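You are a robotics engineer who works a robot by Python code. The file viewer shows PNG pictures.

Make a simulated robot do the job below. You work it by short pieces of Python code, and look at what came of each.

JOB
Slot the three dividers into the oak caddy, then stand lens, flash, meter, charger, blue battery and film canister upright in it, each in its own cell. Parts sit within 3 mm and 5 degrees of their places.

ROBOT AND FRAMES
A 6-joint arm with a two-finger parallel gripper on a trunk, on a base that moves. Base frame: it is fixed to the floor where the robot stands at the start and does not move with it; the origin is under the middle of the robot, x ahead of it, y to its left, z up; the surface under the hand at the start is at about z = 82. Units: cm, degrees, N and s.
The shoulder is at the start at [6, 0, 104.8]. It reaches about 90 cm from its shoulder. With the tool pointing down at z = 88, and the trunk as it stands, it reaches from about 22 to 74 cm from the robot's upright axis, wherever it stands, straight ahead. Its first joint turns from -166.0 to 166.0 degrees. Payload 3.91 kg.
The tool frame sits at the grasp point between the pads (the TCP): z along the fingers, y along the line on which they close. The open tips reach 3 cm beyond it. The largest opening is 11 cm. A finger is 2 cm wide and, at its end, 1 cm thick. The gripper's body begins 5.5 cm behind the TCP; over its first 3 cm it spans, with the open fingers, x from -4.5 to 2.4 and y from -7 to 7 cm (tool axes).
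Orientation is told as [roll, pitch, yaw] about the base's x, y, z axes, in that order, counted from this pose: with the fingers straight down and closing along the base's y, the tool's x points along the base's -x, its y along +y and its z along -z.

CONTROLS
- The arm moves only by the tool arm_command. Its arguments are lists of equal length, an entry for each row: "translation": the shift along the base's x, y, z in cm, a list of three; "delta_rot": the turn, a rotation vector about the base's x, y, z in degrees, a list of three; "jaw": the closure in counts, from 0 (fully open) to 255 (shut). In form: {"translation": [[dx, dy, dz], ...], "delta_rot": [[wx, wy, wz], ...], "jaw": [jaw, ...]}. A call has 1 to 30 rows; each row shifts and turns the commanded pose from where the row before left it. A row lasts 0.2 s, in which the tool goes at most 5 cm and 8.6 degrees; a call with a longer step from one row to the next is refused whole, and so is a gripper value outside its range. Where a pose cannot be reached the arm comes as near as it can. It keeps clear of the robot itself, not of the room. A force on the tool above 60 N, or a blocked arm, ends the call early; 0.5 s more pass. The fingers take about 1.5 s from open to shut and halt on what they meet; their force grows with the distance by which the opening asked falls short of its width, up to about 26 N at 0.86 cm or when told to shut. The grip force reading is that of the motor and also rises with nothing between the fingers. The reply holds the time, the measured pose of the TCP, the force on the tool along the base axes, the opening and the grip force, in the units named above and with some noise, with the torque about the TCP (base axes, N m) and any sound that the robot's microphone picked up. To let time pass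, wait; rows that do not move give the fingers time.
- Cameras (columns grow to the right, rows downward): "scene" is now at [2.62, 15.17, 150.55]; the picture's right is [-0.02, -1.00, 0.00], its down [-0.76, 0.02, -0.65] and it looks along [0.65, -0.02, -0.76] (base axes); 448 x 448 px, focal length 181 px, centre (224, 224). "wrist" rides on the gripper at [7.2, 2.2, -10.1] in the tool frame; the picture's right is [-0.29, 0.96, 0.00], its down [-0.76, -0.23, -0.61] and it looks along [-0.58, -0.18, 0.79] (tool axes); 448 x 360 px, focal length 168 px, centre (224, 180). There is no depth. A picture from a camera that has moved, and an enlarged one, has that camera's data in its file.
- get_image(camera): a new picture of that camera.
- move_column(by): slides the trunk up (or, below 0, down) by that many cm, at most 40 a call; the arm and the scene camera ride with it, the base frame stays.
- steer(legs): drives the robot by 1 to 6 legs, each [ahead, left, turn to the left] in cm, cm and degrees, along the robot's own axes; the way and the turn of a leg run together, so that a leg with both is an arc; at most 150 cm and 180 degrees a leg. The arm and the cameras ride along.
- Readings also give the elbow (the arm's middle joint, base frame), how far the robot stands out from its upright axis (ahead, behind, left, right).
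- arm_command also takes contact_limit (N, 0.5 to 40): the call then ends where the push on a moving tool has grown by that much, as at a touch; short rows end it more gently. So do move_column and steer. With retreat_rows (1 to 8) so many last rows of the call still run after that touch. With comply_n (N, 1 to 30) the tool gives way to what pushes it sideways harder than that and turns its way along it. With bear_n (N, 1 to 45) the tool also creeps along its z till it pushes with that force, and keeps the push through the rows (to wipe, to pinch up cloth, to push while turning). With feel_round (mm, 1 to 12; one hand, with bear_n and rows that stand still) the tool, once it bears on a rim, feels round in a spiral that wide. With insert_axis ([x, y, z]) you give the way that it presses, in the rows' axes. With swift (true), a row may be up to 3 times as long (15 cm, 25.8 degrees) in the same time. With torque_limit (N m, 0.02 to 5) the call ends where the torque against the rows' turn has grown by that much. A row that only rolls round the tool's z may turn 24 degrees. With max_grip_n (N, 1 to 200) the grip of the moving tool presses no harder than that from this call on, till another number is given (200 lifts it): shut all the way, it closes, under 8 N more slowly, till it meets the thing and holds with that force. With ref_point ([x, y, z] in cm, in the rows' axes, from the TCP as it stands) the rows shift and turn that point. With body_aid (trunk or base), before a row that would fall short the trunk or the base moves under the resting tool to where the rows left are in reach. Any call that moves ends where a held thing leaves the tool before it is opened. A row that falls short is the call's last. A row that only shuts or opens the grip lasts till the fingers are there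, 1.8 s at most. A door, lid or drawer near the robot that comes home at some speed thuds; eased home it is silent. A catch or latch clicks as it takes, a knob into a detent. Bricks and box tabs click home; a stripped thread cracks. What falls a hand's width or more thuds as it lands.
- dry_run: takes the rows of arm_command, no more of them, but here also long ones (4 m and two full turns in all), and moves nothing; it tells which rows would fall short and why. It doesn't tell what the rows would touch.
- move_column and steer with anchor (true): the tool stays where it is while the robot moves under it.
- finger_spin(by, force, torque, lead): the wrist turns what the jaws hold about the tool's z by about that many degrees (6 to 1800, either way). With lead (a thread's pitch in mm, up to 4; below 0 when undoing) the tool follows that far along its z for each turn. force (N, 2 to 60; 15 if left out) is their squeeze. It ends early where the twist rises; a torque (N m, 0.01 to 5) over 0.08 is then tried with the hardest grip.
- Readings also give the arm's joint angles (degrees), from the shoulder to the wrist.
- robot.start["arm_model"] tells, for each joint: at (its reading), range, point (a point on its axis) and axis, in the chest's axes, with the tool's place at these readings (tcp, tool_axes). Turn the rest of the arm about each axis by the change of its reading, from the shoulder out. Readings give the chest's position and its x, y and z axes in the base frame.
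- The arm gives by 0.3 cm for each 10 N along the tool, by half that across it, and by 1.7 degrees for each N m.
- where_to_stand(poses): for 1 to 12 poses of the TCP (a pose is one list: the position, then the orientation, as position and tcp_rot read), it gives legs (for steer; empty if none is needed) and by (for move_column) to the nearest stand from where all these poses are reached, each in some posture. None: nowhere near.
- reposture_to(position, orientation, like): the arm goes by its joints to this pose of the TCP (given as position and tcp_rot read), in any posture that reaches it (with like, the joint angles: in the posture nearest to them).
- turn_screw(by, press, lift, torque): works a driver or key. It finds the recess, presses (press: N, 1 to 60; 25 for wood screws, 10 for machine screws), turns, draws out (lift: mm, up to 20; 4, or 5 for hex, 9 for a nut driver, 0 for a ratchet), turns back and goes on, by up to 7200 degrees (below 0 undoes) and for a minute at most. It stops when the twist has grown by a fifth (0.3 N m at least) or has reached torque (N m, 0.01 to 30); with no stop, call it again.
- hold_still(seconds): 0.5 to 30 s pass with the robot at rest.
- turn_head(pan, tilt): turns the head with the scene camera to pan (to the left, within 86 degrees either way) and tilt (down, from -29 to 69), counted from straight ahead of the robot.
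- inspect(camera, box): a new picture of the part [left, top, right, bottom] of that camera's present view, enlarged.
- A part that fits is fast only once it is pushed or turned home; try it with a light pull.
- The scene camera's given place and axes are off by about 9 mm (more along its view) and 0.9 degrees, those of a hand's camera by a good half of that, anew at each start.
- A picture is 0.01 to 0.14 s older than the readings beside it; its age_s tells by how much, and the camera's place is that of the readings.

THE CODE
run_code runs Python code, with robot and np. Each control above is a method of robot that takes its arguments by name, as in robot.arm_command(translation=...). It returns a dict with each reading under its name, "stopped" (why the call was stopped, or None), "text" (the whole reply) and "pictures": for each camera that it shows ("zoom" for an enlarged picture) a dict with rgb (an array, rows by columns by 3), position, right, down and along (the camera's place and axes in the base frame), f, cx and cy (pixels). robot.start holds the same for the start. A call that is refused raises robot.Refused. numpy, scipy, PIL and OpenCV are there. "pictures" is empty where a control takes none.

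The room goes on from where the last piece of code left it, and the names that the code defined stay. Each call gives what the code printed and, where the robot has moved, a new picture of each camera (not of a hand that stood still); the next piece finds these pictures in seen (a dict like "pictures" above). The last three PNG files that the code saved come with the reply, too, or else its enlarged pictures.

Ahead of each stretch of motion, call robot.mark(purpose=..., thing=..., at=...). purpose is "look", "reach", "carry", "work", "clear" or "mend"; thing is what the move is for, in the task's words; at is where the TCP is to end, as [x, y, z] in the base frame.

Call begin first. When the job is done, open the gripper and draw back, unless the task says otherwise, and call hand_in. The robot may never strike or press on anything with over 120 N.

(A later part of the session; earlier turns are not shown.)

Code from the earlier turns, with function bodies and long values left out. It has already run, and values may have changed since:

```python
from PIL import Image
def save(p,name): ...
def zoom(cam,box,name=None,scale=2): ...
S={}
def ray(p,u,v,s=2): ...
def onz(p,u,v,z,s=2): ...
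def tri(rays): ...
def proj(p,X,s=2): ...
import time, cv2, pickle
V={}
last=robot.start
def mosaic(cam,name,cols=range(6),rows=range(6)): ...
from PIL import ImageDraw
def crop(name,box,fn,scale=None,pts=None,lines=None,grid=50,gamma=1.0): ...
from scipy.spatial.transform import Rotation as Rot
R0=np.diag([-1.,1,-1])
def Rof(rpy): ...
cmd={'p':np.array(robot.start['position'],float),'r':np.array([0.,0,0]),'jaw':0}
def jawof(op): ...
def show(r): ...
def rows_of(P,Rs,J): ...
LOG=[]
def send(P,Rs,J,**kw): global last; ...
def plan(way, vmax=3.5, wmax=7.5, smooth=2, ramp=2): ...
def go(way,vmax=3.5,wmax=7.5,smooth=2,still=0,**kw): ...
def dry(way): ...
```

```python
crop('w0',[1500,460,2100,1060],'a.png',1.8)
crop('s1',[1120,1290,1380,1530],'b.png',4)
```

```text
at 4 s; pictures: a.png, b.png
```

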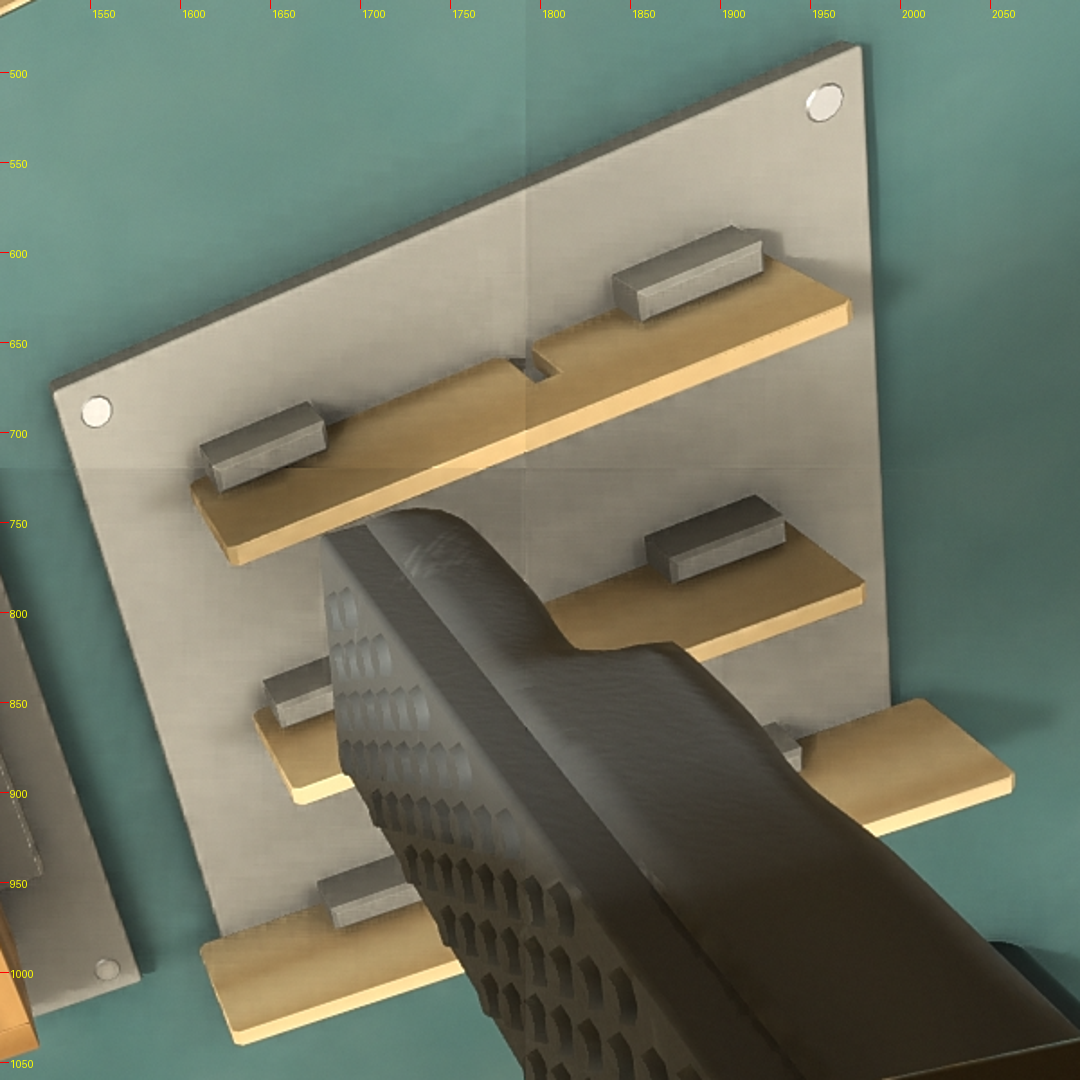

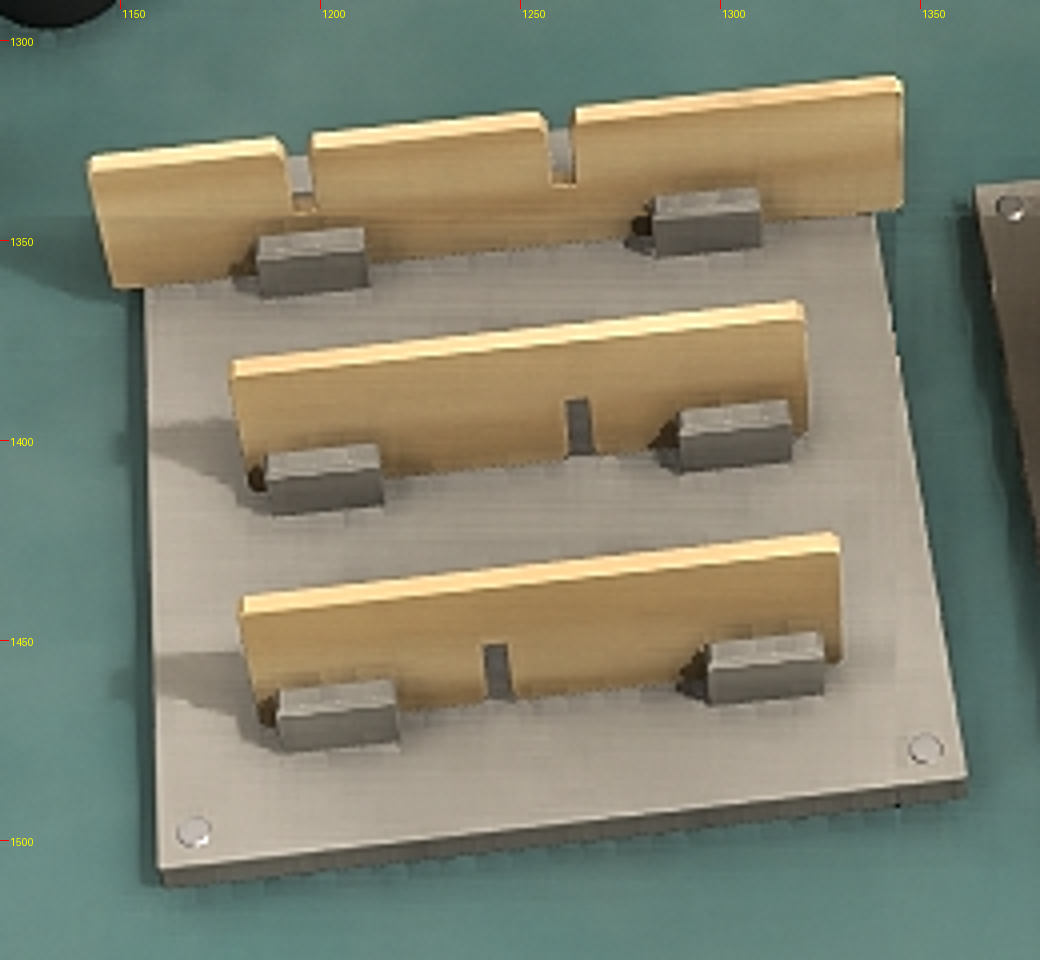

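```python
from scipy.optimize import least_squares
OBS={}
def add(view,org,sc,d,sig=1.0):
    for k,(u,v) in d.items(): OBS[(view,k)]=(np.array([org[0]+u/sc,org[1]+v/sc]),sig)
add('w1',(760,330),1.6,dict(rFL=(89,138),rFR=(490,901),sFL=(427,1078),d1L=(184,226),d1R=(526,894),d2L=(544,84),d2R=(818,811),f_pm=(680,902)))
add('w1',(1200,80),2.5,dict(d3L=(268,88),rBL=(572,216),nA1=(404,654),nA2=(428,763)))
add('w1',(1250,550),2.5,dict(nB1=(435,131),nB2=(453,207),d3R=(598,789),rBR=(727,510),f_pp=(369,713)))
add('w0',(1500,460),1.8,dict(rFL=(825,102),rFR=(97,411),sBL=(107,970),d1L=(849,312),d1R=(236,556),d2L=(862,593),d2R=(298,797),d3L=(1012,783),d3R=(238,1038),f_pp=(323,533),f_mp=(340,770)))
add('w0',(880,600),1.5,dict(sFL=(824,61),sFR=(74,400),cFL=(788,232),cFR=(121,516),cBR=(383,859),cBL=(963,661),f_pm=(104,539),f_mm=(191,683)))
add('s1',(1120,1290),4,dict(rFL=(193,831),rFR=(925,748),sBL=(1011,208),d1L=(245,604),d1R=(833,540),d2L=(236,368),d2R=(797,308),d3L=(94,163),d3R=(895,82)),0.6)
add('s0',(1350,1250),3,dict(sFL=(163,777),sFR=(1013,679),cFL=(234,603),cFR=(960,520),cBR=(809,141),cBL=(149,207)),0.6)
PR={}  # name: (prior mean, sigma)
def par(n,m,s): 
    if n not in PR: PR[n]=(np.atleast_1d(np.array(m,float)),np.ones_like(np.atleast_1d(np.array(m,float)))*s)
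par('wrist',np.zeros(7),np.r_[[.35]*3,[.4]*3,.003]);par('scene',np.zeros(7),np.r_[.5,.5,.9,[.6]*3,.003])
par('zs',82.7,2);par('zd',86.5,2);par('zc',87.5,2);par('fing',[1.0,0.05,3.0],np.array([.1,.1,.1]))
X={}
def camof(view,X):
    q=V[view];Rm=np.array([q['right'],q['down'],q['along']]).T
    U,_,Vt=np.linalg.svd(Rm);Rm=U@Vt
    m=X[q['cam']];o=q['position']+Rm@m[:3];R=Rm@Rot.from_rotvec(m[3:6],degrees=True).as_matrix()
    e=X.get('v_'+view,np.zeros(6))
    f=(1007.0 if q['cam']=='wrist' else 1085.0)*(1+m[6])
    return o+e[:3],Rot.from_rotvec(e[3:],degrees=True).as_matrix()@R,f,np.array([q['cx'],q['cy']])
q=V['w0'];Rt=Rof(q['rot']);Rm=np.array([q['right'],q['down'],q['along']]).T
print(Rt.T@(q['position']-q['tcp']),(Rt.T@Rm).tolist())
q=V['w1'];Rt=Rof(q['rot']);Rm=np.array([q['right'],q['down'],q['along']]).T
print(Rt.T@(q['position']-q['tcp']),(Rt.T@Rm).tolist())
def nominal():
    os_=[];Rs=[]
    for k,q in V.items():
        if q['cam']=='wrist':
            Rt=Rof(q['rot']);os_.append(Rt.T@(q['position']-q['tcp']));Rs.append(Rt.T@np.array([q['right'],q['down'],q['along']]).T)
    return np.mean(os_,0),Rot.from_matrix(Rs).mean().as_matrix()
NOM=nominal()
def camtool(X):
    m=X['wrist'];return NOM[0]+NOM[1]@m[:3],NOM[1]@Rot.from_rotvec(m[3:6],degrees=True).as_matrix(),1007.0*(1+m[6]),np.array([1344,1080.])
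def pj(c,P):
    d=(np.array(P,float)-c[0])@c[1];return c[3]+c[2]*d[...,:2]/d[...,2:3]
def ry(c,uv):
    d=c[1]@np.r_[(np.array(uv,float)-c[3])/c[2],1];return c[0],d/np.linalg.norm(d)
def hit(c,uv,z,ax=2):
    o,d=ry(c,uv);return o+d*(z-o[ax])/d[ax]
ZK={'r':'zs','s':'zs','d':'zd','n':'zd','c':'zc'}
def point(k,X):
    p=X['p_'+k];return p if len(p)==3 else np.r_[p,X[ZK[k[0]]]]
EXTRA=[]
def solve(verbose=True):
    global X
    for (v,k),(uv,s) in OBS.items():
        par('v_'+v,np.zeros(6),np.r_[[.025]*3,[.04]*3])
    for n in PR: X.setdefault(n,PR[n][0].copy())
    for (v,k),(uv,s) in OBS.items():
        if k[:2]!='f_' and 'p_'+k not in PR:
            if k[0] in ZK: par('p_'+k,hit(camof(v,X),uv,X[ZK[k[0]]][0])[:2],50)
            else: par('p_'+k,hit(camof(v,X),uv,85),50)
            X['p_'+k]=PR['p_'+k][0].copy()
    names=list(PR);idx=np.cumsum([0]+[len(PR[n][0]) for n in names])
    un=lambda x:{n:x[idx[i]:idx[i+1]] for i,n in enumerate(names)}
    def errs(Y):
        C={v:camof(v,Y) for v in {a for a,b in OBS}};ct=camtool(Y);E={}
        for (v,k),(uv,s) in OBS.items():
            if k[:2]=='f_':
                sx=1 if k[2]=='p' else -1;sy=1 if k[3]=='p' else -1;F=Y['fing']
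                E[(v,k)]=(pj(ct,[sx*F[0],sy*(V[v]['opening']/2+F[1]),F[2]])-uv)/(s*2)
            else: E[(v,k)]=(pj(C[v],point(k,Y))-uv)/s
        return E
    def res(x):
        Y=un(x)
        return np.concatenate(list(errs(Y).values())+[(Y[n]-PR[n][0])/PR[n][1] for n in names]+[np.atleast_1d(f(Y)) for f in EXTRA])
    sol=least_squares(res,np.concatenate([X[n] for n in names]),loss='soft_l1',f_scale=2,x_scale='jac')
    X=un(sol.x);sd=un(np.sqrt(np.diag(np.linalg.inv(sol.jac.T@sol.jac))))
    if verbose:
        for n in names: print(n,np.round(X[n],3).tolist(),'+-',sd[n])
    print('cost',sol.cost,{k:np.round(e,1).tolist() for k,e in errs(X).items() if np.abs(e).max()>1.5})
solve()
```

```text
[  7.21   2.3  -10.01] [[-0.2895, -0.7603, -0.5816], [0.9572, -0.2299, -0.1758], [-0.0001, -0.6076, 0.7943]]
[  7.5    2.1  -10.06] [[-0.28979992367607654, -0.7609227077917744, -0.5805364665776739], [0.9570479039506486, -0.23004999992756076, -0.17633075342408508], [0.000635437652697719, -0.6066722758624822, 0.7949234028322503]]
wrist [0.494, 0.461, -0.156, -0.279, 0.269, -0.391, -0.0] +- [0.03 0.07 0.12 0.15 0.09 0.12 0.  ]
scene [0.342, -0.087, -0.079, -0.196, -0.894, -0.711, -0.0] +- [0.3  0.29 0.34 0.21 0.21 0.15 0.  ]
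zs [83.008] +- [0.14]
zd [86.684] +- [0.14]
zc [87.398] +- [0.21]
fing [0.988, 0.065, 3.033] +- [0.02 0.03 0.1 ]
v_w1 [0.007, -0.007, 0.004, -0.013, -0.009, 0.003] +- [0.02 0.02 0.02 0.04 0.04 0.04]
v_w0 [-0.007, 0.008, -0.005, -0.0, 0.013, 0.005] +- [0.02 0.02 0.02 0.04 0.04 0.04]
v_s1 [-0.0, 0.001, 0.002, 0.004, -0.004, 0.001] +- [0.02 0.02 0.02 0.04 0.03 0.04]
v_s0 [0.0, -0.002, -0.002, -0.003, 0.005, 0.003] +- [0.02 0.02 0.02 0.04 0.03 0.04]
p_rFL [45.365, 27.736] +- [0.06 0.08]
p_rFR [47.055, 14.353] +- [0.05 0.05]
p_sFL [44.25, 10.491] +- [0.06 0.05]
p_d1L [47.8, 26.584] +- [0.05 0.07]
p_d1R [49.154, 16.028] +- [0.04 0.05]
p_d2L [53.2, 27.268] +- [0.05 0.06]
p_d2R [54.563, 16.687] +- [0.04 0.05]
p_d3L [58.289, 30.526] +- [0.05 0.07]
p_rBL [60.691, 29.682] +- [0.06 0.08]
p_nA1 [58.735, 27.009] +- [0.05 0.06]
p_nA2 [58.815, 26.243] +- [0.05 0.06]
p_nB1 [59.388, 21.849] +- [0.04 0.05]
p_nB2 [59.475, 21.148] +- [0.04 0.05]
p_d3R [60.323, 14.827] +- [0.04 0.05]
p_rBR [62.394, 16.306] +- [0.05 0.06]
p_sBL [60.182, 12.492] +- [0.07 0.05]
p_sFR [46.929, -10.555] +- [0.09 0.09]
p_cFL [46.294, 8.901] +- [0.08 0.05]
p_cFR [48.548, -8.583] +- [0.1  0.11]
p_cBR [60.938, -7.036] +- [0.14 0.11]
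p_cBL [58.697, 10.487] +- [0.12 0.05]
cost 13.433020126625381 {}
at 4 s; pictures: none, as the robot has not moved
```

```python
AM=robot.start['arm_model']
def fk(r):
    p=np.array(AM['tcp'],float);R=np.array(AM['tool_axes'],float).T
    for i in range(6,-1,-1):
        a=np.array(AM['axis'][i],float)
        if np.linalg.norm(a)<.5: continue
        Q=Rot.from_rotvec(a/np.linalg.norm(a)*(r['joint angles'][i]-AM['at'][i]),degrees=True).as_matrix()
        c=np.array(AM['point'][i]);p=c+Q@(p-c);R=Q@R
    C=np.array(r['chest axes']).T
    return np.array(r['chest position'])+C@p,Rot.from_matrix(C@R@R0.T).as_euler('xyz',degrees=True)
print(fk(robot.start),robot.start['position']);print(fk(last),last['position'])
print(seen['wrist']['position'],seen['scene']['position'],last['pictures'].keys())
for k,p in last['pictures'].items(): print(k,p['position'],p['along'].tolist())
r=robot.hold_still(seconds=0.5);p=robot.get_image(camera='wrist')['pictures']['wrist'];s=robot.get_image(camera='scene')['pictures']['scene']
print(r['position'],r['tcp_rot'],r['joint angles'],fk(r),p['position'],p['along'].tolist(),p['f'],s['position'],s['along'].tolist(),r['force'],r['elbow'])
```

```text
(array([ 41.3 ,   7.55, 109.38]), array([ 0.02, -0.1 , -0.  ])) [41.37, 7.56, 109.42]
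(array([ 56.78,  20.47, 101.89]), array([ -0.03,  -0.01, -83.6 ])) [56.85, 20.38, 101.96]
[ 58.1   28.09 112.  ] [  2.7   15.22 150.55] dict_keys([])
[56.86, 20.38, 101.98] [-0.1, -0.1, -83.6] [-21.9, 43.3, 0.0, 60.4, 0.0, 76.3, 105.4] (array([ 56.81,  20.54, 102.03]), array([ -0.03,  -0.01, -83.5 ])) [ 58.12  28.08 112.01] [-0.1104, -0.5982, -0.7937] 167.8 [  2.71  15.22 150.55] [0.6483, -0.0161, -0.7612] [-0.1, -1.0, 0.2] [27.07, 8.61, 133.54]
at 5 s; pictures: scene, wrist
```

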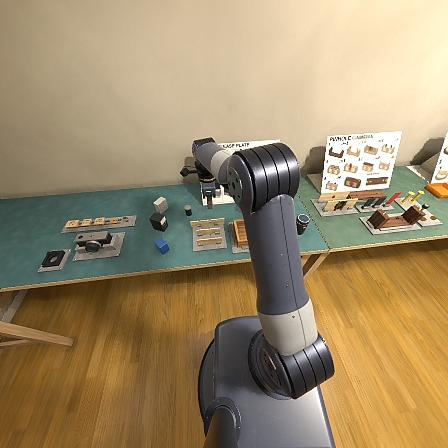

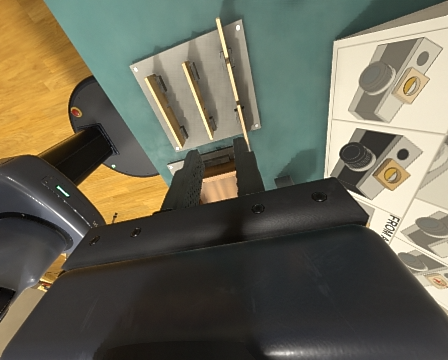

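```python
NOM=(np.array([7.2,2.2,-10.1]),NOM[1])
par('nom',np.zeros(3),0.05)
def camtool(X):
    m=X['wrist'];return NOM[0]+X.get('nom',0)+NOM[1]@m[:3],NOM[1]@Rot.from_rotvec(m[3:6],degrees=True).as_matrix(),1007.0*(1+m[6]),np.array([1344,1080.])
def toolof(view):
    c=camof(view,X);t=camtool(X);R=c[1]@t[1].T;return c[0]-R@t[0],Rot.from_matrix(R@R0.T).as_euler('xyz',degrees=True)
solve(False);print(X['wrist'],X['nom'],X['fing'],X['zs'],X['zd'],X['zc'])
for v in ['w0','w1']: print(toolof(v),V[v]['tcp'],V[v]['rot'])
def mid(a,b): return (point(a,X)+point(b,X))/2
def ang(a,b): d=point(b,X)-point(a,X);return np.degrees(np.arctan2(d[1],d[0]))
print(mid('d3L','d3R'),ang('d3L','d3R'))
def aim(view,p,r):
    # commanded pose that brings the tool (as the camera fit sees it) to p, r
    tp,tr=toolof(view);r=np.array([0,0,r]) if np.isscalar(r) else np.array(r)
    c=V[view]['cmd']
    return c['p']+np.array(p)-tp,c['r']+r-tr
V['w1']['cmd']=dict(cmd)
def snap(name,**kw):
    mosaic('wrist',name,rows=kw.get('rows',range(0,4)),cols=kw.get('cols',range(6)));V[name]['cmd']=dict(cmd)
g=mid('d3L','d3R');g[2]=91.5
p,r=aim('w1',g,ang('d3L','d3R'));print(p,r)
go([(p,r,None)],vmax=3)
snap('w2');print(toolof('w2'))
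c=camof('w2',X)
crop('w2',[500,0,2100,1440],'a.png',0.7,grid=100,pts=[pj(c,point(k[2:],X)) for k in X if k[:2]=='p_'])
```

```text
cost 12.991487209431753 {}
[ 0.48  0.29 -0.18 -0.32  0.28 -0.35 -0.  ] [ 0.01 -0.04 -0.01] [0.99 0.06 3.03] [82.75] [86.44] [87.17]
(array([ 41.37,   7.71, 109.33]), array([ 0.01, -0.03,  0.01])) [ 41.37   7.56 109.42] [0. 0. 0.]
(array([ 56.76,  20.66, 101.91]), array([ -0.1 ,  -0.07, -83.51])) [ 56.85  20.38 101.96] [ -0.1  -0.1 -83.5]
[59.33 22.78 86.44] -82.64370823519282
[59.58 22.62 91.59] [  0.1    0.07 -82.83]
{'time': 6.3, 'stopped': None, 'position': [59.67, 22.61, 91.53], 'tcp_rot': [-0.1, -0.1, -83.1], 'force': [0.6, -0.3, -0.5], 'ft_torque': [0.02, 0.0, 0.03], 'opening': 3.12, 'grip_force': 0.1, 'joint angles': [-22.7, 55.4, 0.0, 57.6, 0.0, 67.2, 105.8]}
  > joints allow a turn about the tool's z of: [60.0, -270.0]
(array([59.57, 22.47, 91.48]), array([ -0.27,  -0.08, -83.14]))
at 6 s; pictures: scene, wrist, a.png
```

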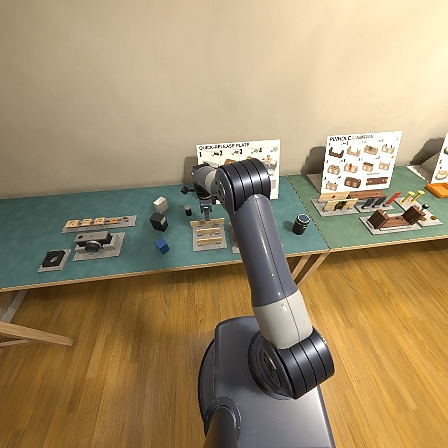

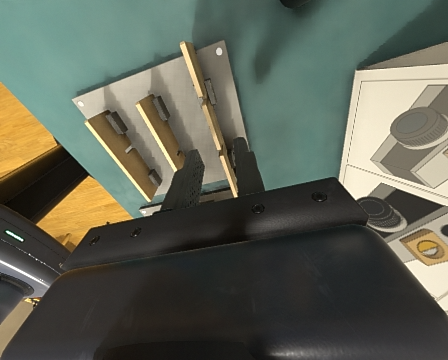

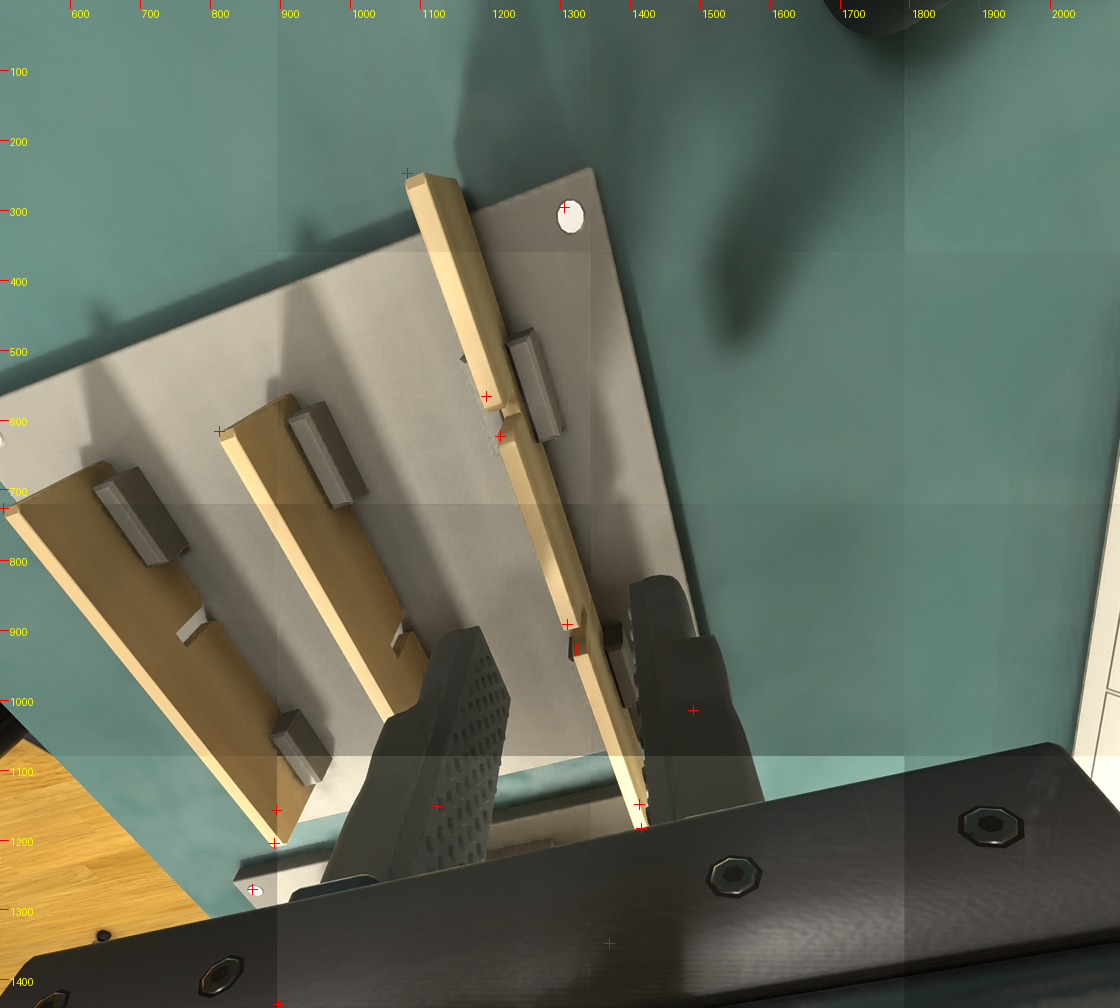

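```python
crop('w2',[420,540,1020,1320],'a.png',1.4)
crop('w2',[1030,220,1430,680],'b.png',2.4)
crop('w2',[1100,800,1560,1240],'c.png',2.4)
```

```text
at 6 s; pictures: a.png, b.png, c.png
```

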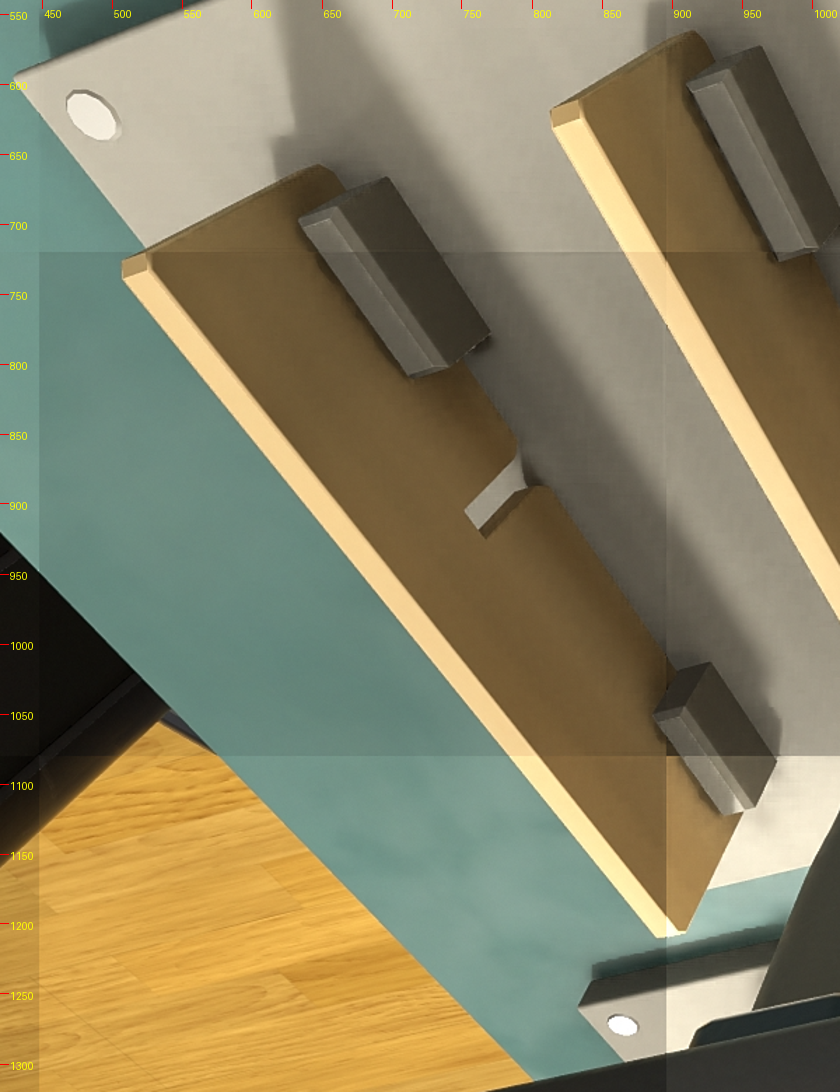

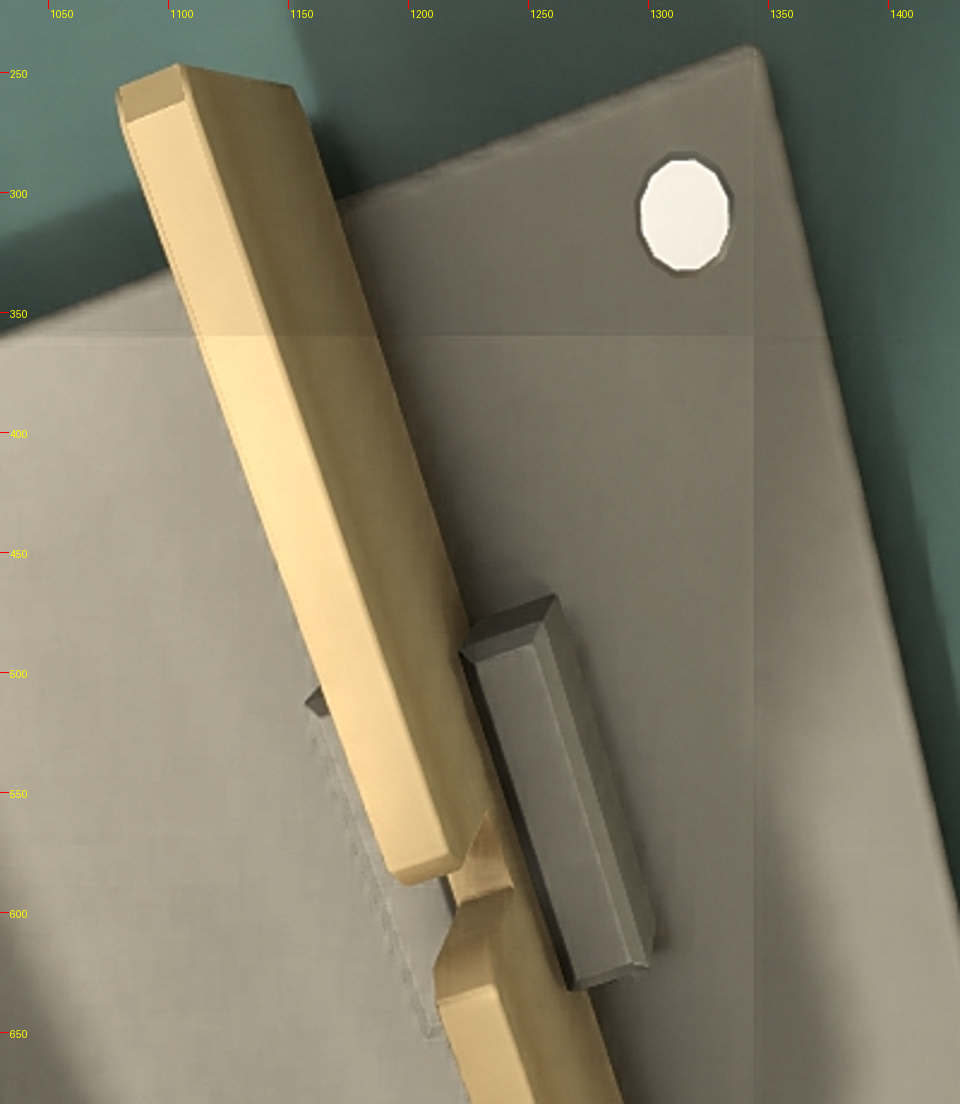

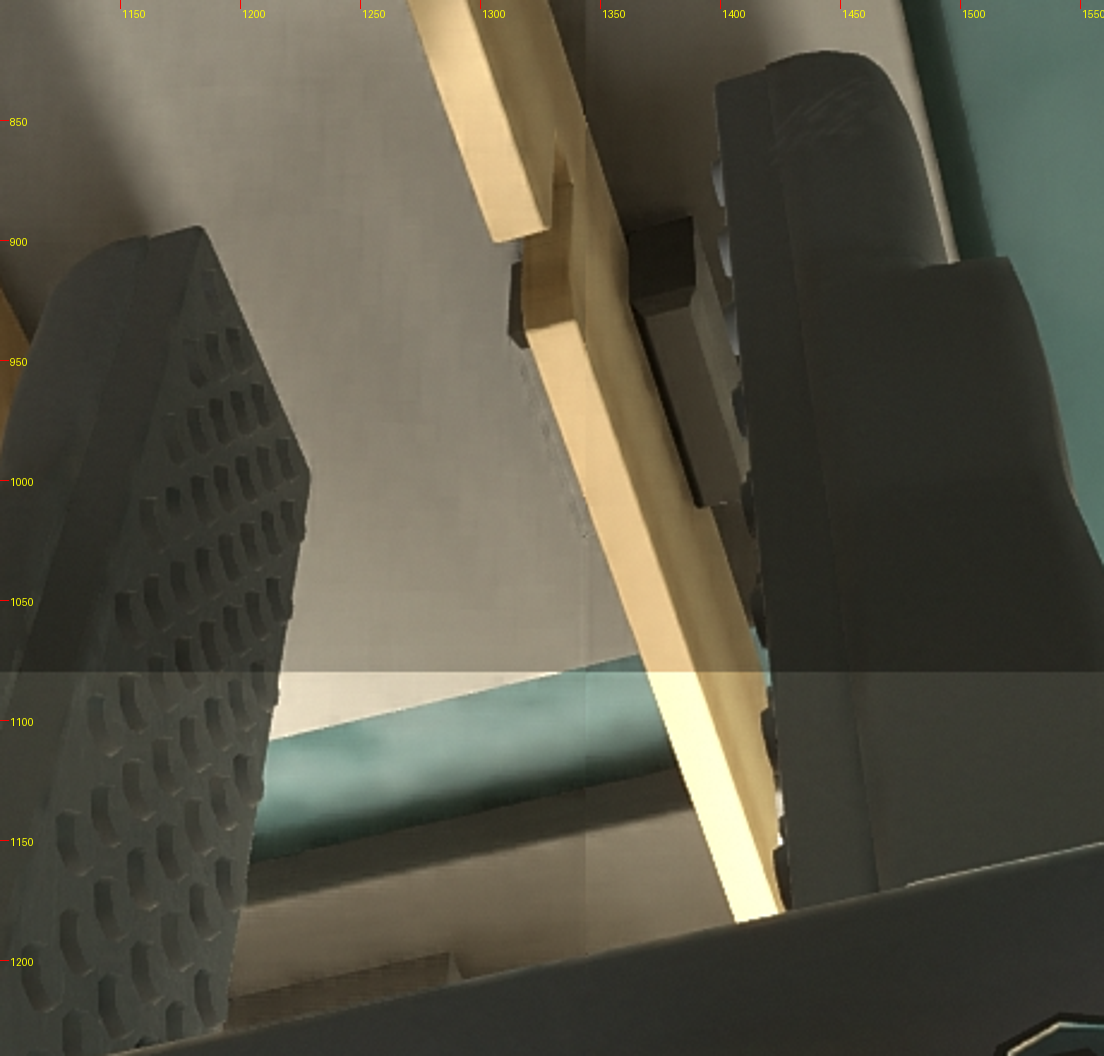

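```python
add('w2',(420,540),1.4,dict(rFL=(91,116),d1L=(136,274),d2L=(568,123),d1R=(669,935),sFL=(622,1026)))
add('w2',(1030,220),2.4,dict(d3L=(156,112),rBL=(685,215),nA1=(419,862),nA2=(468,993)))
add('w2',(1100,800),2.4,dict(nB1=(519,237),nB2=(552,325),f_pm=(203,225),f_mm=(312,471),f_pp=(714,83)))
def setsig(a,b):
    for v in V:
        if v[0]=='w' and any(k[0]==v for k in OBS): PR['v_'+v]=(np.zeros(6),np.r_[[a]*3,[b]*3])
for k,q in V.items():
    q['given']={a:q[a] for a in ['position','right','down','along']}
def usepose(mode):
    for k,q in V.items():
        if q['cam']!='wrist': continue
        q.setdefault('given',{a:q[a] for a in ['position','right','down','along']})
        if mode=='given': q.update(q['given'])
        else:
            Rt=Rof(q['rot']);q['position']=q['tcp']+Rt@NOM[0];M=Rt@NOM[1];q['right'],q['down'],q['along']=M.T
setsig(.04,.06)
for mode in ['given','tcp']:
    usepose(mode);solve(False);print(mode,X['wrist'],X['nom'],X['fing'],X['zs'],X['zd'],X['zc'],mid('d3L','d3R'),ang('d3L','d3R'))
    for v in ['w0','w1','w2']: print(toolof(v),V[v]['tcp'],V[v]['rot'],X['v_'+v])
```

```text
cost 21.50516781969629 {('w0', 'f_mp'): [0.5, -2.4], ('w2', 'f_mm'): [0.3, 1.6]}
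given [ 0.47  0.26 -0.24 -0.46  0.24 -0.25  0.  ] [-0.01 -0.02 -0.01] [0.97 0.07 3.03] [82.81] [86.48] [87.23] [59.37 22.68 86.48] -82.77809641014579
(array([ 41.34,   7.69, 109.31]), array([-0.  , -0.01, -0.01])) [ 41.37   7.56 109.42] [0. 0. 0.] [-0.01  0.01 -0.01 -0.01  0.03 -0.02]
(array([ 56.78,  20.62, 101.91]), array([ -0.08,  -0.11, -83.54])) [ 56.85  20.38 101.96] [ -0.1  -0.1 -83.5] [ 0.05 -0.06 -0.   -0.04 -0.04 -0.03]
(array([59.52, 22.54, 91.5 ]), array([ -0.27,  -0.07, -83.09])) [59.67 22.61 91.53] [ -0.1  -0.1 -83.1] [-0.03  0.05  0.01  0.01  0.    0.05]
cost 22.906480184852676 {('w0', 'f_mp'): [0.6, -2.5], ('w2', 'f_mm'): [0.4, 1.6]}
tcp [ 0.45  0.32 -0.17 -0.24  0.19 -0.28 -0.  ] [-0.01  0.01 -0.01] [0.97 0.06 3.03] [82.63] [86.35] [87.07] [59.46 22.61 86.35] -82.78100235556778
(array([ 41.36,   7.54, 109.41]), array([-0.02, -0.01, -0.02])) [ 41.37   7.56 109.42] [0. 0. 0.] [ 0.   -0.   -0.   -0.02 -0.01 -0.02]
(array([ 56.87,  20.5 , 101.95]), array([ -0.06,  -0.03, -83.54])) [ 56.85  20.38 101.96] [ -0.1  -0.1 -83.5] [ 0.03  0.1   0.01  0.07 -0.03 -0.04]
(array([59.63, 22.53, 91.52]), array([ -0.11,  -0.16, -83.06])) [59.67 22.61 91.53] [ -0.1  -0.1 -83.1] [-0.03 -0.08 -0.01 -0.06  0.    0.04]
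at 6 s; pictures: none, as the robot has not moved
```

```python
def usepose(mode=None):
    for k,q in V.items():
        if q['cam']!='wrist': continue
        G=q.setdefault('given',{a:q[a] for a in ['position','right','down','along']})
        Rt=Rof(q['rot']);q['position']=(q['tcp']+Rt@NOM[0]+G['position'])/2
        M=Rot.from_matrix([Rt@NOM[1],np.array([G['right'],G['down'],G['along']]).T]).mean().as_matrix();q['right'],q['down'],q['along']=M.T
def snap(name,**kw):
    mosaic('wrist',name,rows=kw.get('rows',range(0,4)),cols=kw.get('cols',range(6)));V[name]['cmd']=dict(cmd);usepose()
def fit(verbose=False):
    for v in V:
        if v[0]=='w' and any(k[0]==v for k in OBS): PR['v_'+v]=(np.zeros(6),np.r_[.07,.07,.04,[.08]*3])
    solve(verbose)
usepose();fit();print(X['wrist'],X['zs'],X['zd'],X['zc'],toolof('w2'))
g=mid('d3L','d3R');g[2]+=0.6;print(g)
p,r=aim('w2',g,ang('d3L','d3R'));print(p,r)
r[:2]=[0.1,0.1]
go([(p,r,None)],vmax=1.5,still=2)
r=send([p],[r],[255])
snap('w3');print(toolof('w3'))
crop('w3',[500,0,2100,1440],'a.png',0.7,grid=100,pts=[pj(camof('w3',X),point(k[2:],X)) for k in X if k[:2]=='p_'])
```

```text
cost 16.837493444020776 {('w0', 'f_mp'): [0.6, -2.4], ('w2', 'f_mm'): [0.4, 1.6]}
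[ 0.47  0.29 -0.2  -0.37  0.19 -0.28  0.  ] [82.73] [86.42] [87.17] (array([59.57, 22.52, 91.51]), array([ -0.18,  -0.12, -83.06]))
[59.42 22.63 87.02]
[59.42 22.73 87.1 ] [  0.28   0.2  -82.55]
{'time': 7.8, 'stopped': None, 'position': [59.24, 22.73, 87.18], 'tcp_rot': [0.1, 0.2, -82.7], 'force': [-0.3, 0.4, -0.4], 'ft_torque': [0.01, 0.02, -0.01], 'opening': 3.12, 'grip_force': 0.0, 'joint angles': [-23.0, 58.7, 0.0, 59.7, 0.2, 61.3, 105.5]}
  > mean force: [0.24, -0.27, -0.44]
  > joints allow a turn about the tool's z of: [60.0, -270.0]
{'time': 8.6, 'stopped': None, 'position': [59.3, 22.84, 87.21], 'tcp_rot': [0.2, 0.1, -82.7], 'force': [2.0, 0.0, 0.8], 'ft_torque': [0.01, -0.05, -0.02], 'opening': 0.33, 'grip_force': 26.2, 'joint angles': [-23.0, 58.7, 0.0, 59.6, 0.1, 61.3, 105.5]}
  > mean force: [0.59, 0.21, -0.07]
  > joints allow a turn about the tool's z of: [60.0, -270.0]
(array([59.24, 22.83, 87.16]), array([  0.16,   0.12, -82.67]))
at 9 s; pictures: scene, wrist, a.png
```

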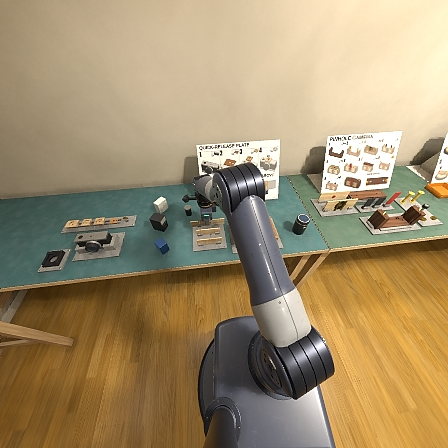

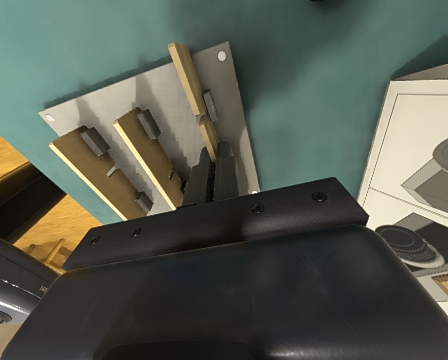

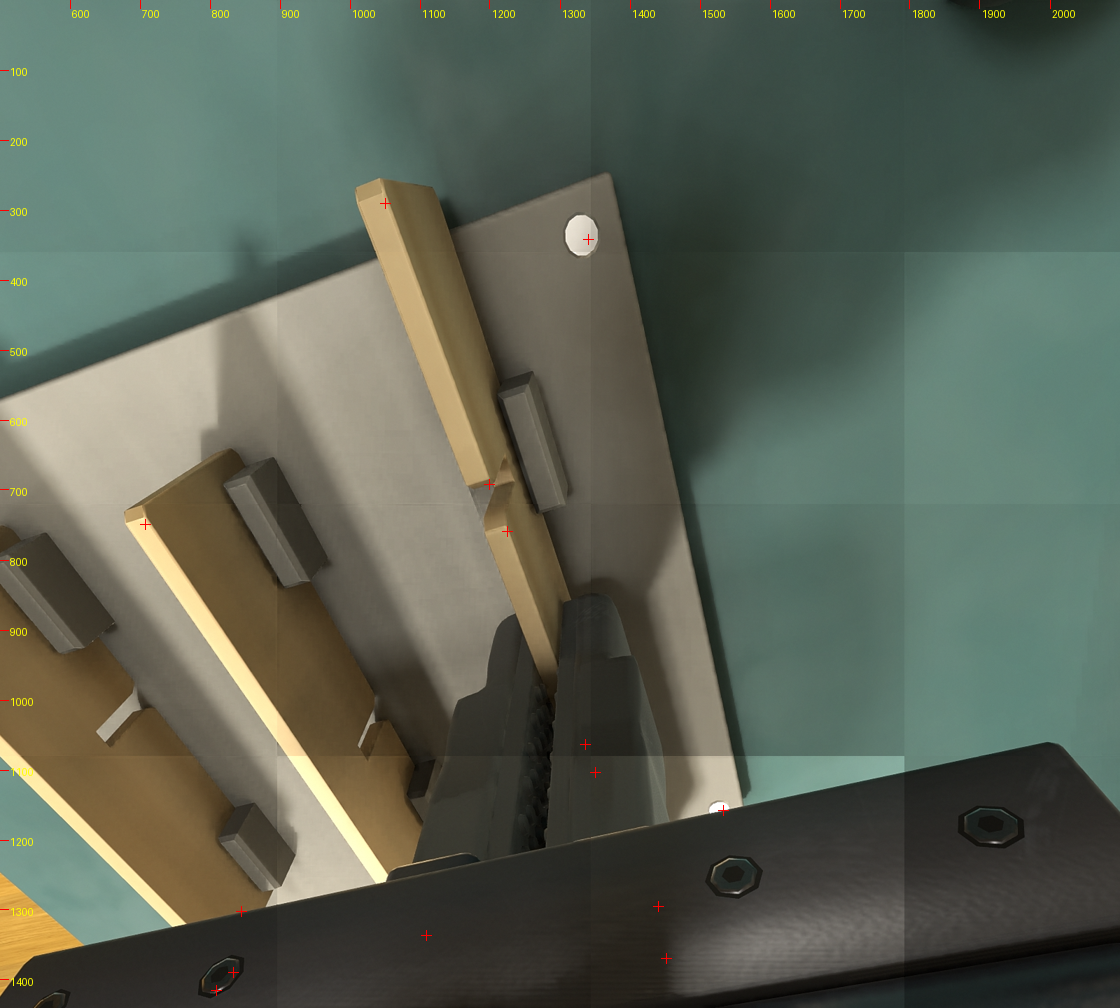

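```python
c=camof('w0',X)
sl=hit(c,(880+836/1.5,600+446/1.5),X['zc'][0]);sr=hit(c,(880+270/1.5,600+663/1.5),X['zc'][0]);print(sl,sr,(sl+sr)/2)
tg=(sl+sr)/2
robot.mark(purpose='carry',thing='long divider',at=[tg[0],tg[1],87.6])
p0=cmd['p'].copy();r0=cmd['r'].copy()
P=[p0+[0,0,.5],p0+[0,0,1.5]];Rs=[r0,r0];J=[255,255]
sv=dict(cmd);cmd['p']=P[-1]
a,b,c_=plan([(p0+[0,0,7],r0,None),([55.5,12,97],7,None),([tg[0],tg[1],96],97.3,None)],wmax=8.2)
cmd.update(sv)
r=send(np.r_[P,a],np.r_[Rs,b],np.r_[J,c_])
snap('w4');print(toolof('w4'))
crop('w4',[300,0,2300,1440],'a.png',0.55,grid=100,pts=[pj(camof('w4',X),point(k[2:],X)) for k in X if k[:2]=='p_'])
crop('w3',[200,600,900,1000],'b.png',1.5)
crop('w3',[950,220,1400,800],'c.png',2)
```

```text
[51.61  8.6  87.17] [53.58 -7.28 87.17] [52.59  0.66 87.17]
{'time': 15.4, 'stopped': None, 'position': [52.53, 0.74, 96.07], 'tcp_rot': [0.1, -0.1, 97.3], 'force': [-0.5, 0.0, 1.0], 'ft_torque': [0.0, -0.01, 0.0], 'opening': 0.32, 'grip_force': 26.4, 'joint angles': [-0.8, 35.9, 0.0, 84.4, 0.1, 59.8, -96.6]}
  > joints allow a turn about the tool's z of: [270.0, -70.0]
(array([52.41,  0.78, 96.06]), array([ 0.09, -0.13, 97.29]))
at 15 s; pictures: scene, wrist, a.png, b.png, c.png
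```

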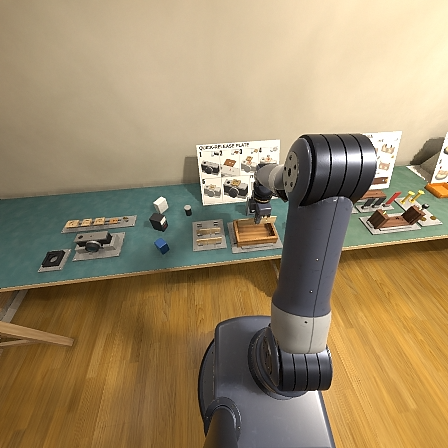

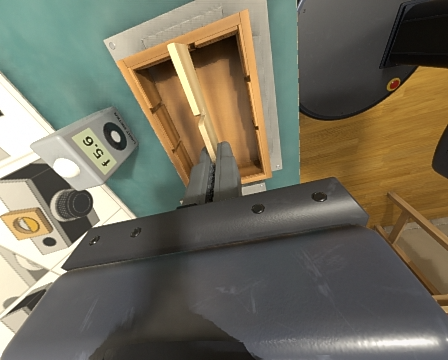

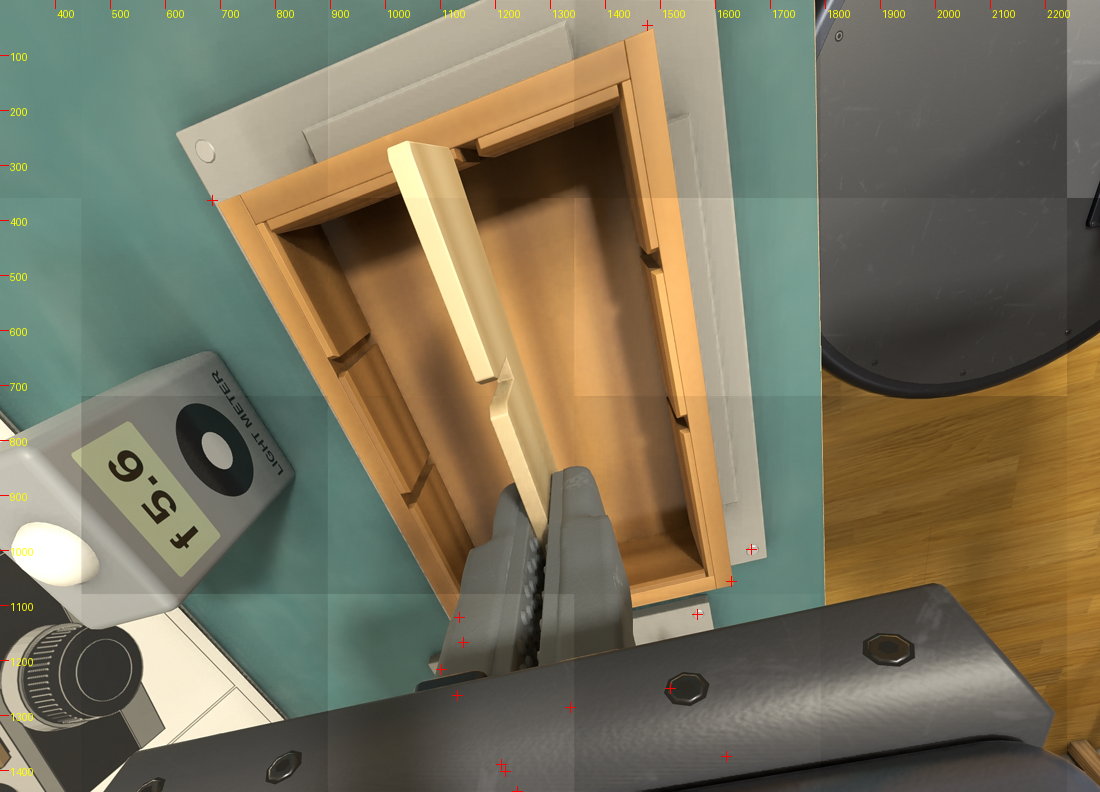

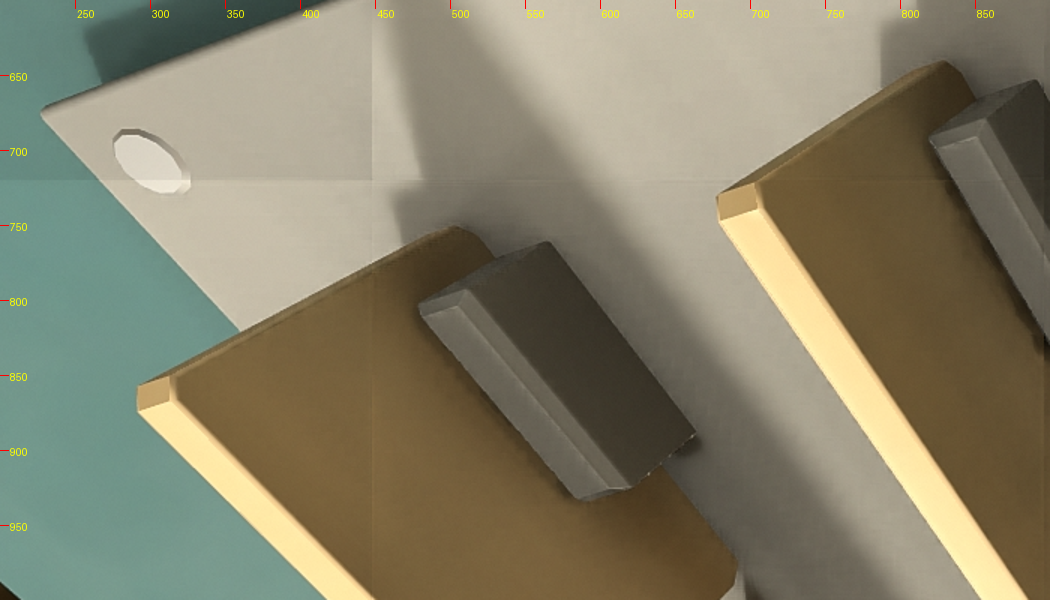

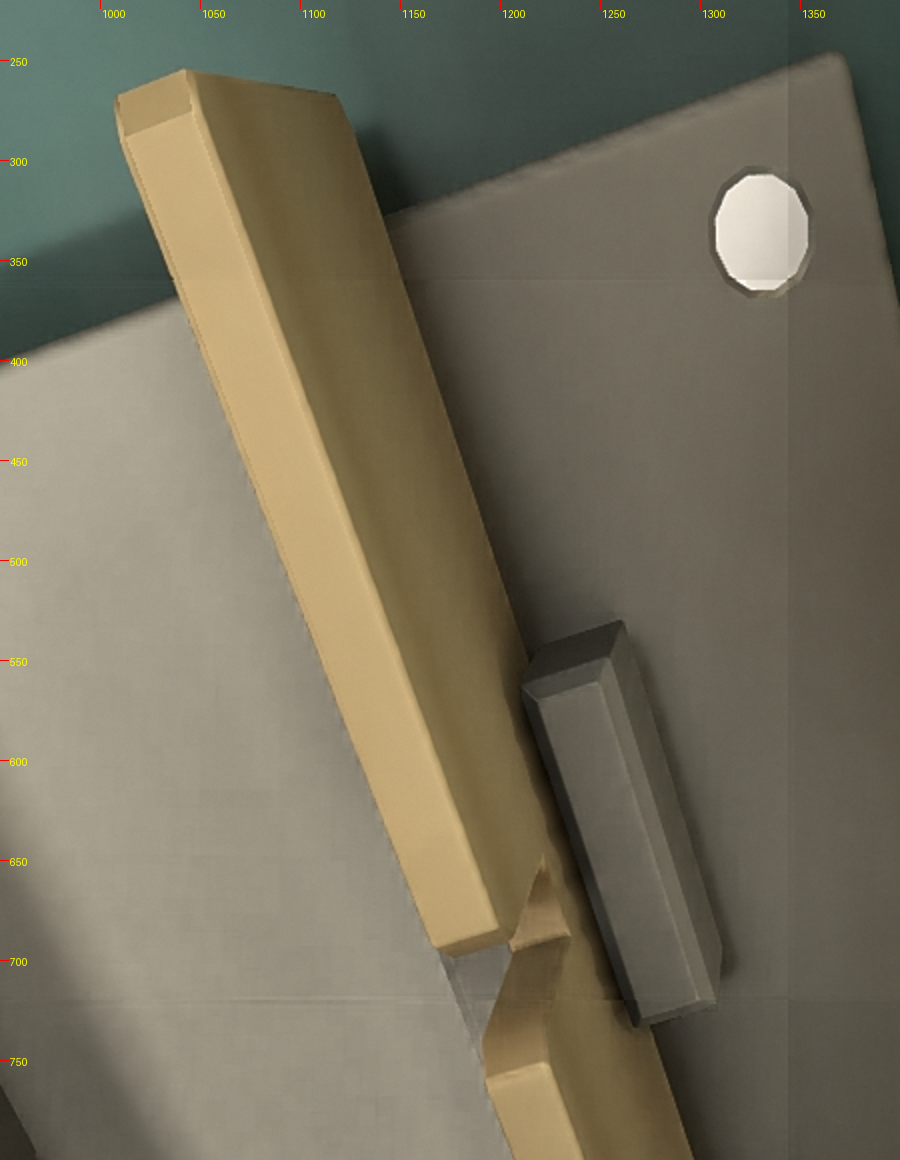

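```python
add('w3',(200,600),1.5,dict(rFL=(148,163),d1L=(154,408),d2L=(738,215)))
add('w3',(950,220),2,dict(rBL=(762,232)))
mosaic('scene','s4',cols=range(1,5),rows=range(2,4))
crop('w4',[1050,20,1600,570],'a.png',2)
crop('w4',[600,220,1150,960],'b.png',1.6)
crop('w4',[1400,680,1750,1160],'c.png',2.4)
```

```text
at 15 s; pictures: a.png, b.png, c.png
```

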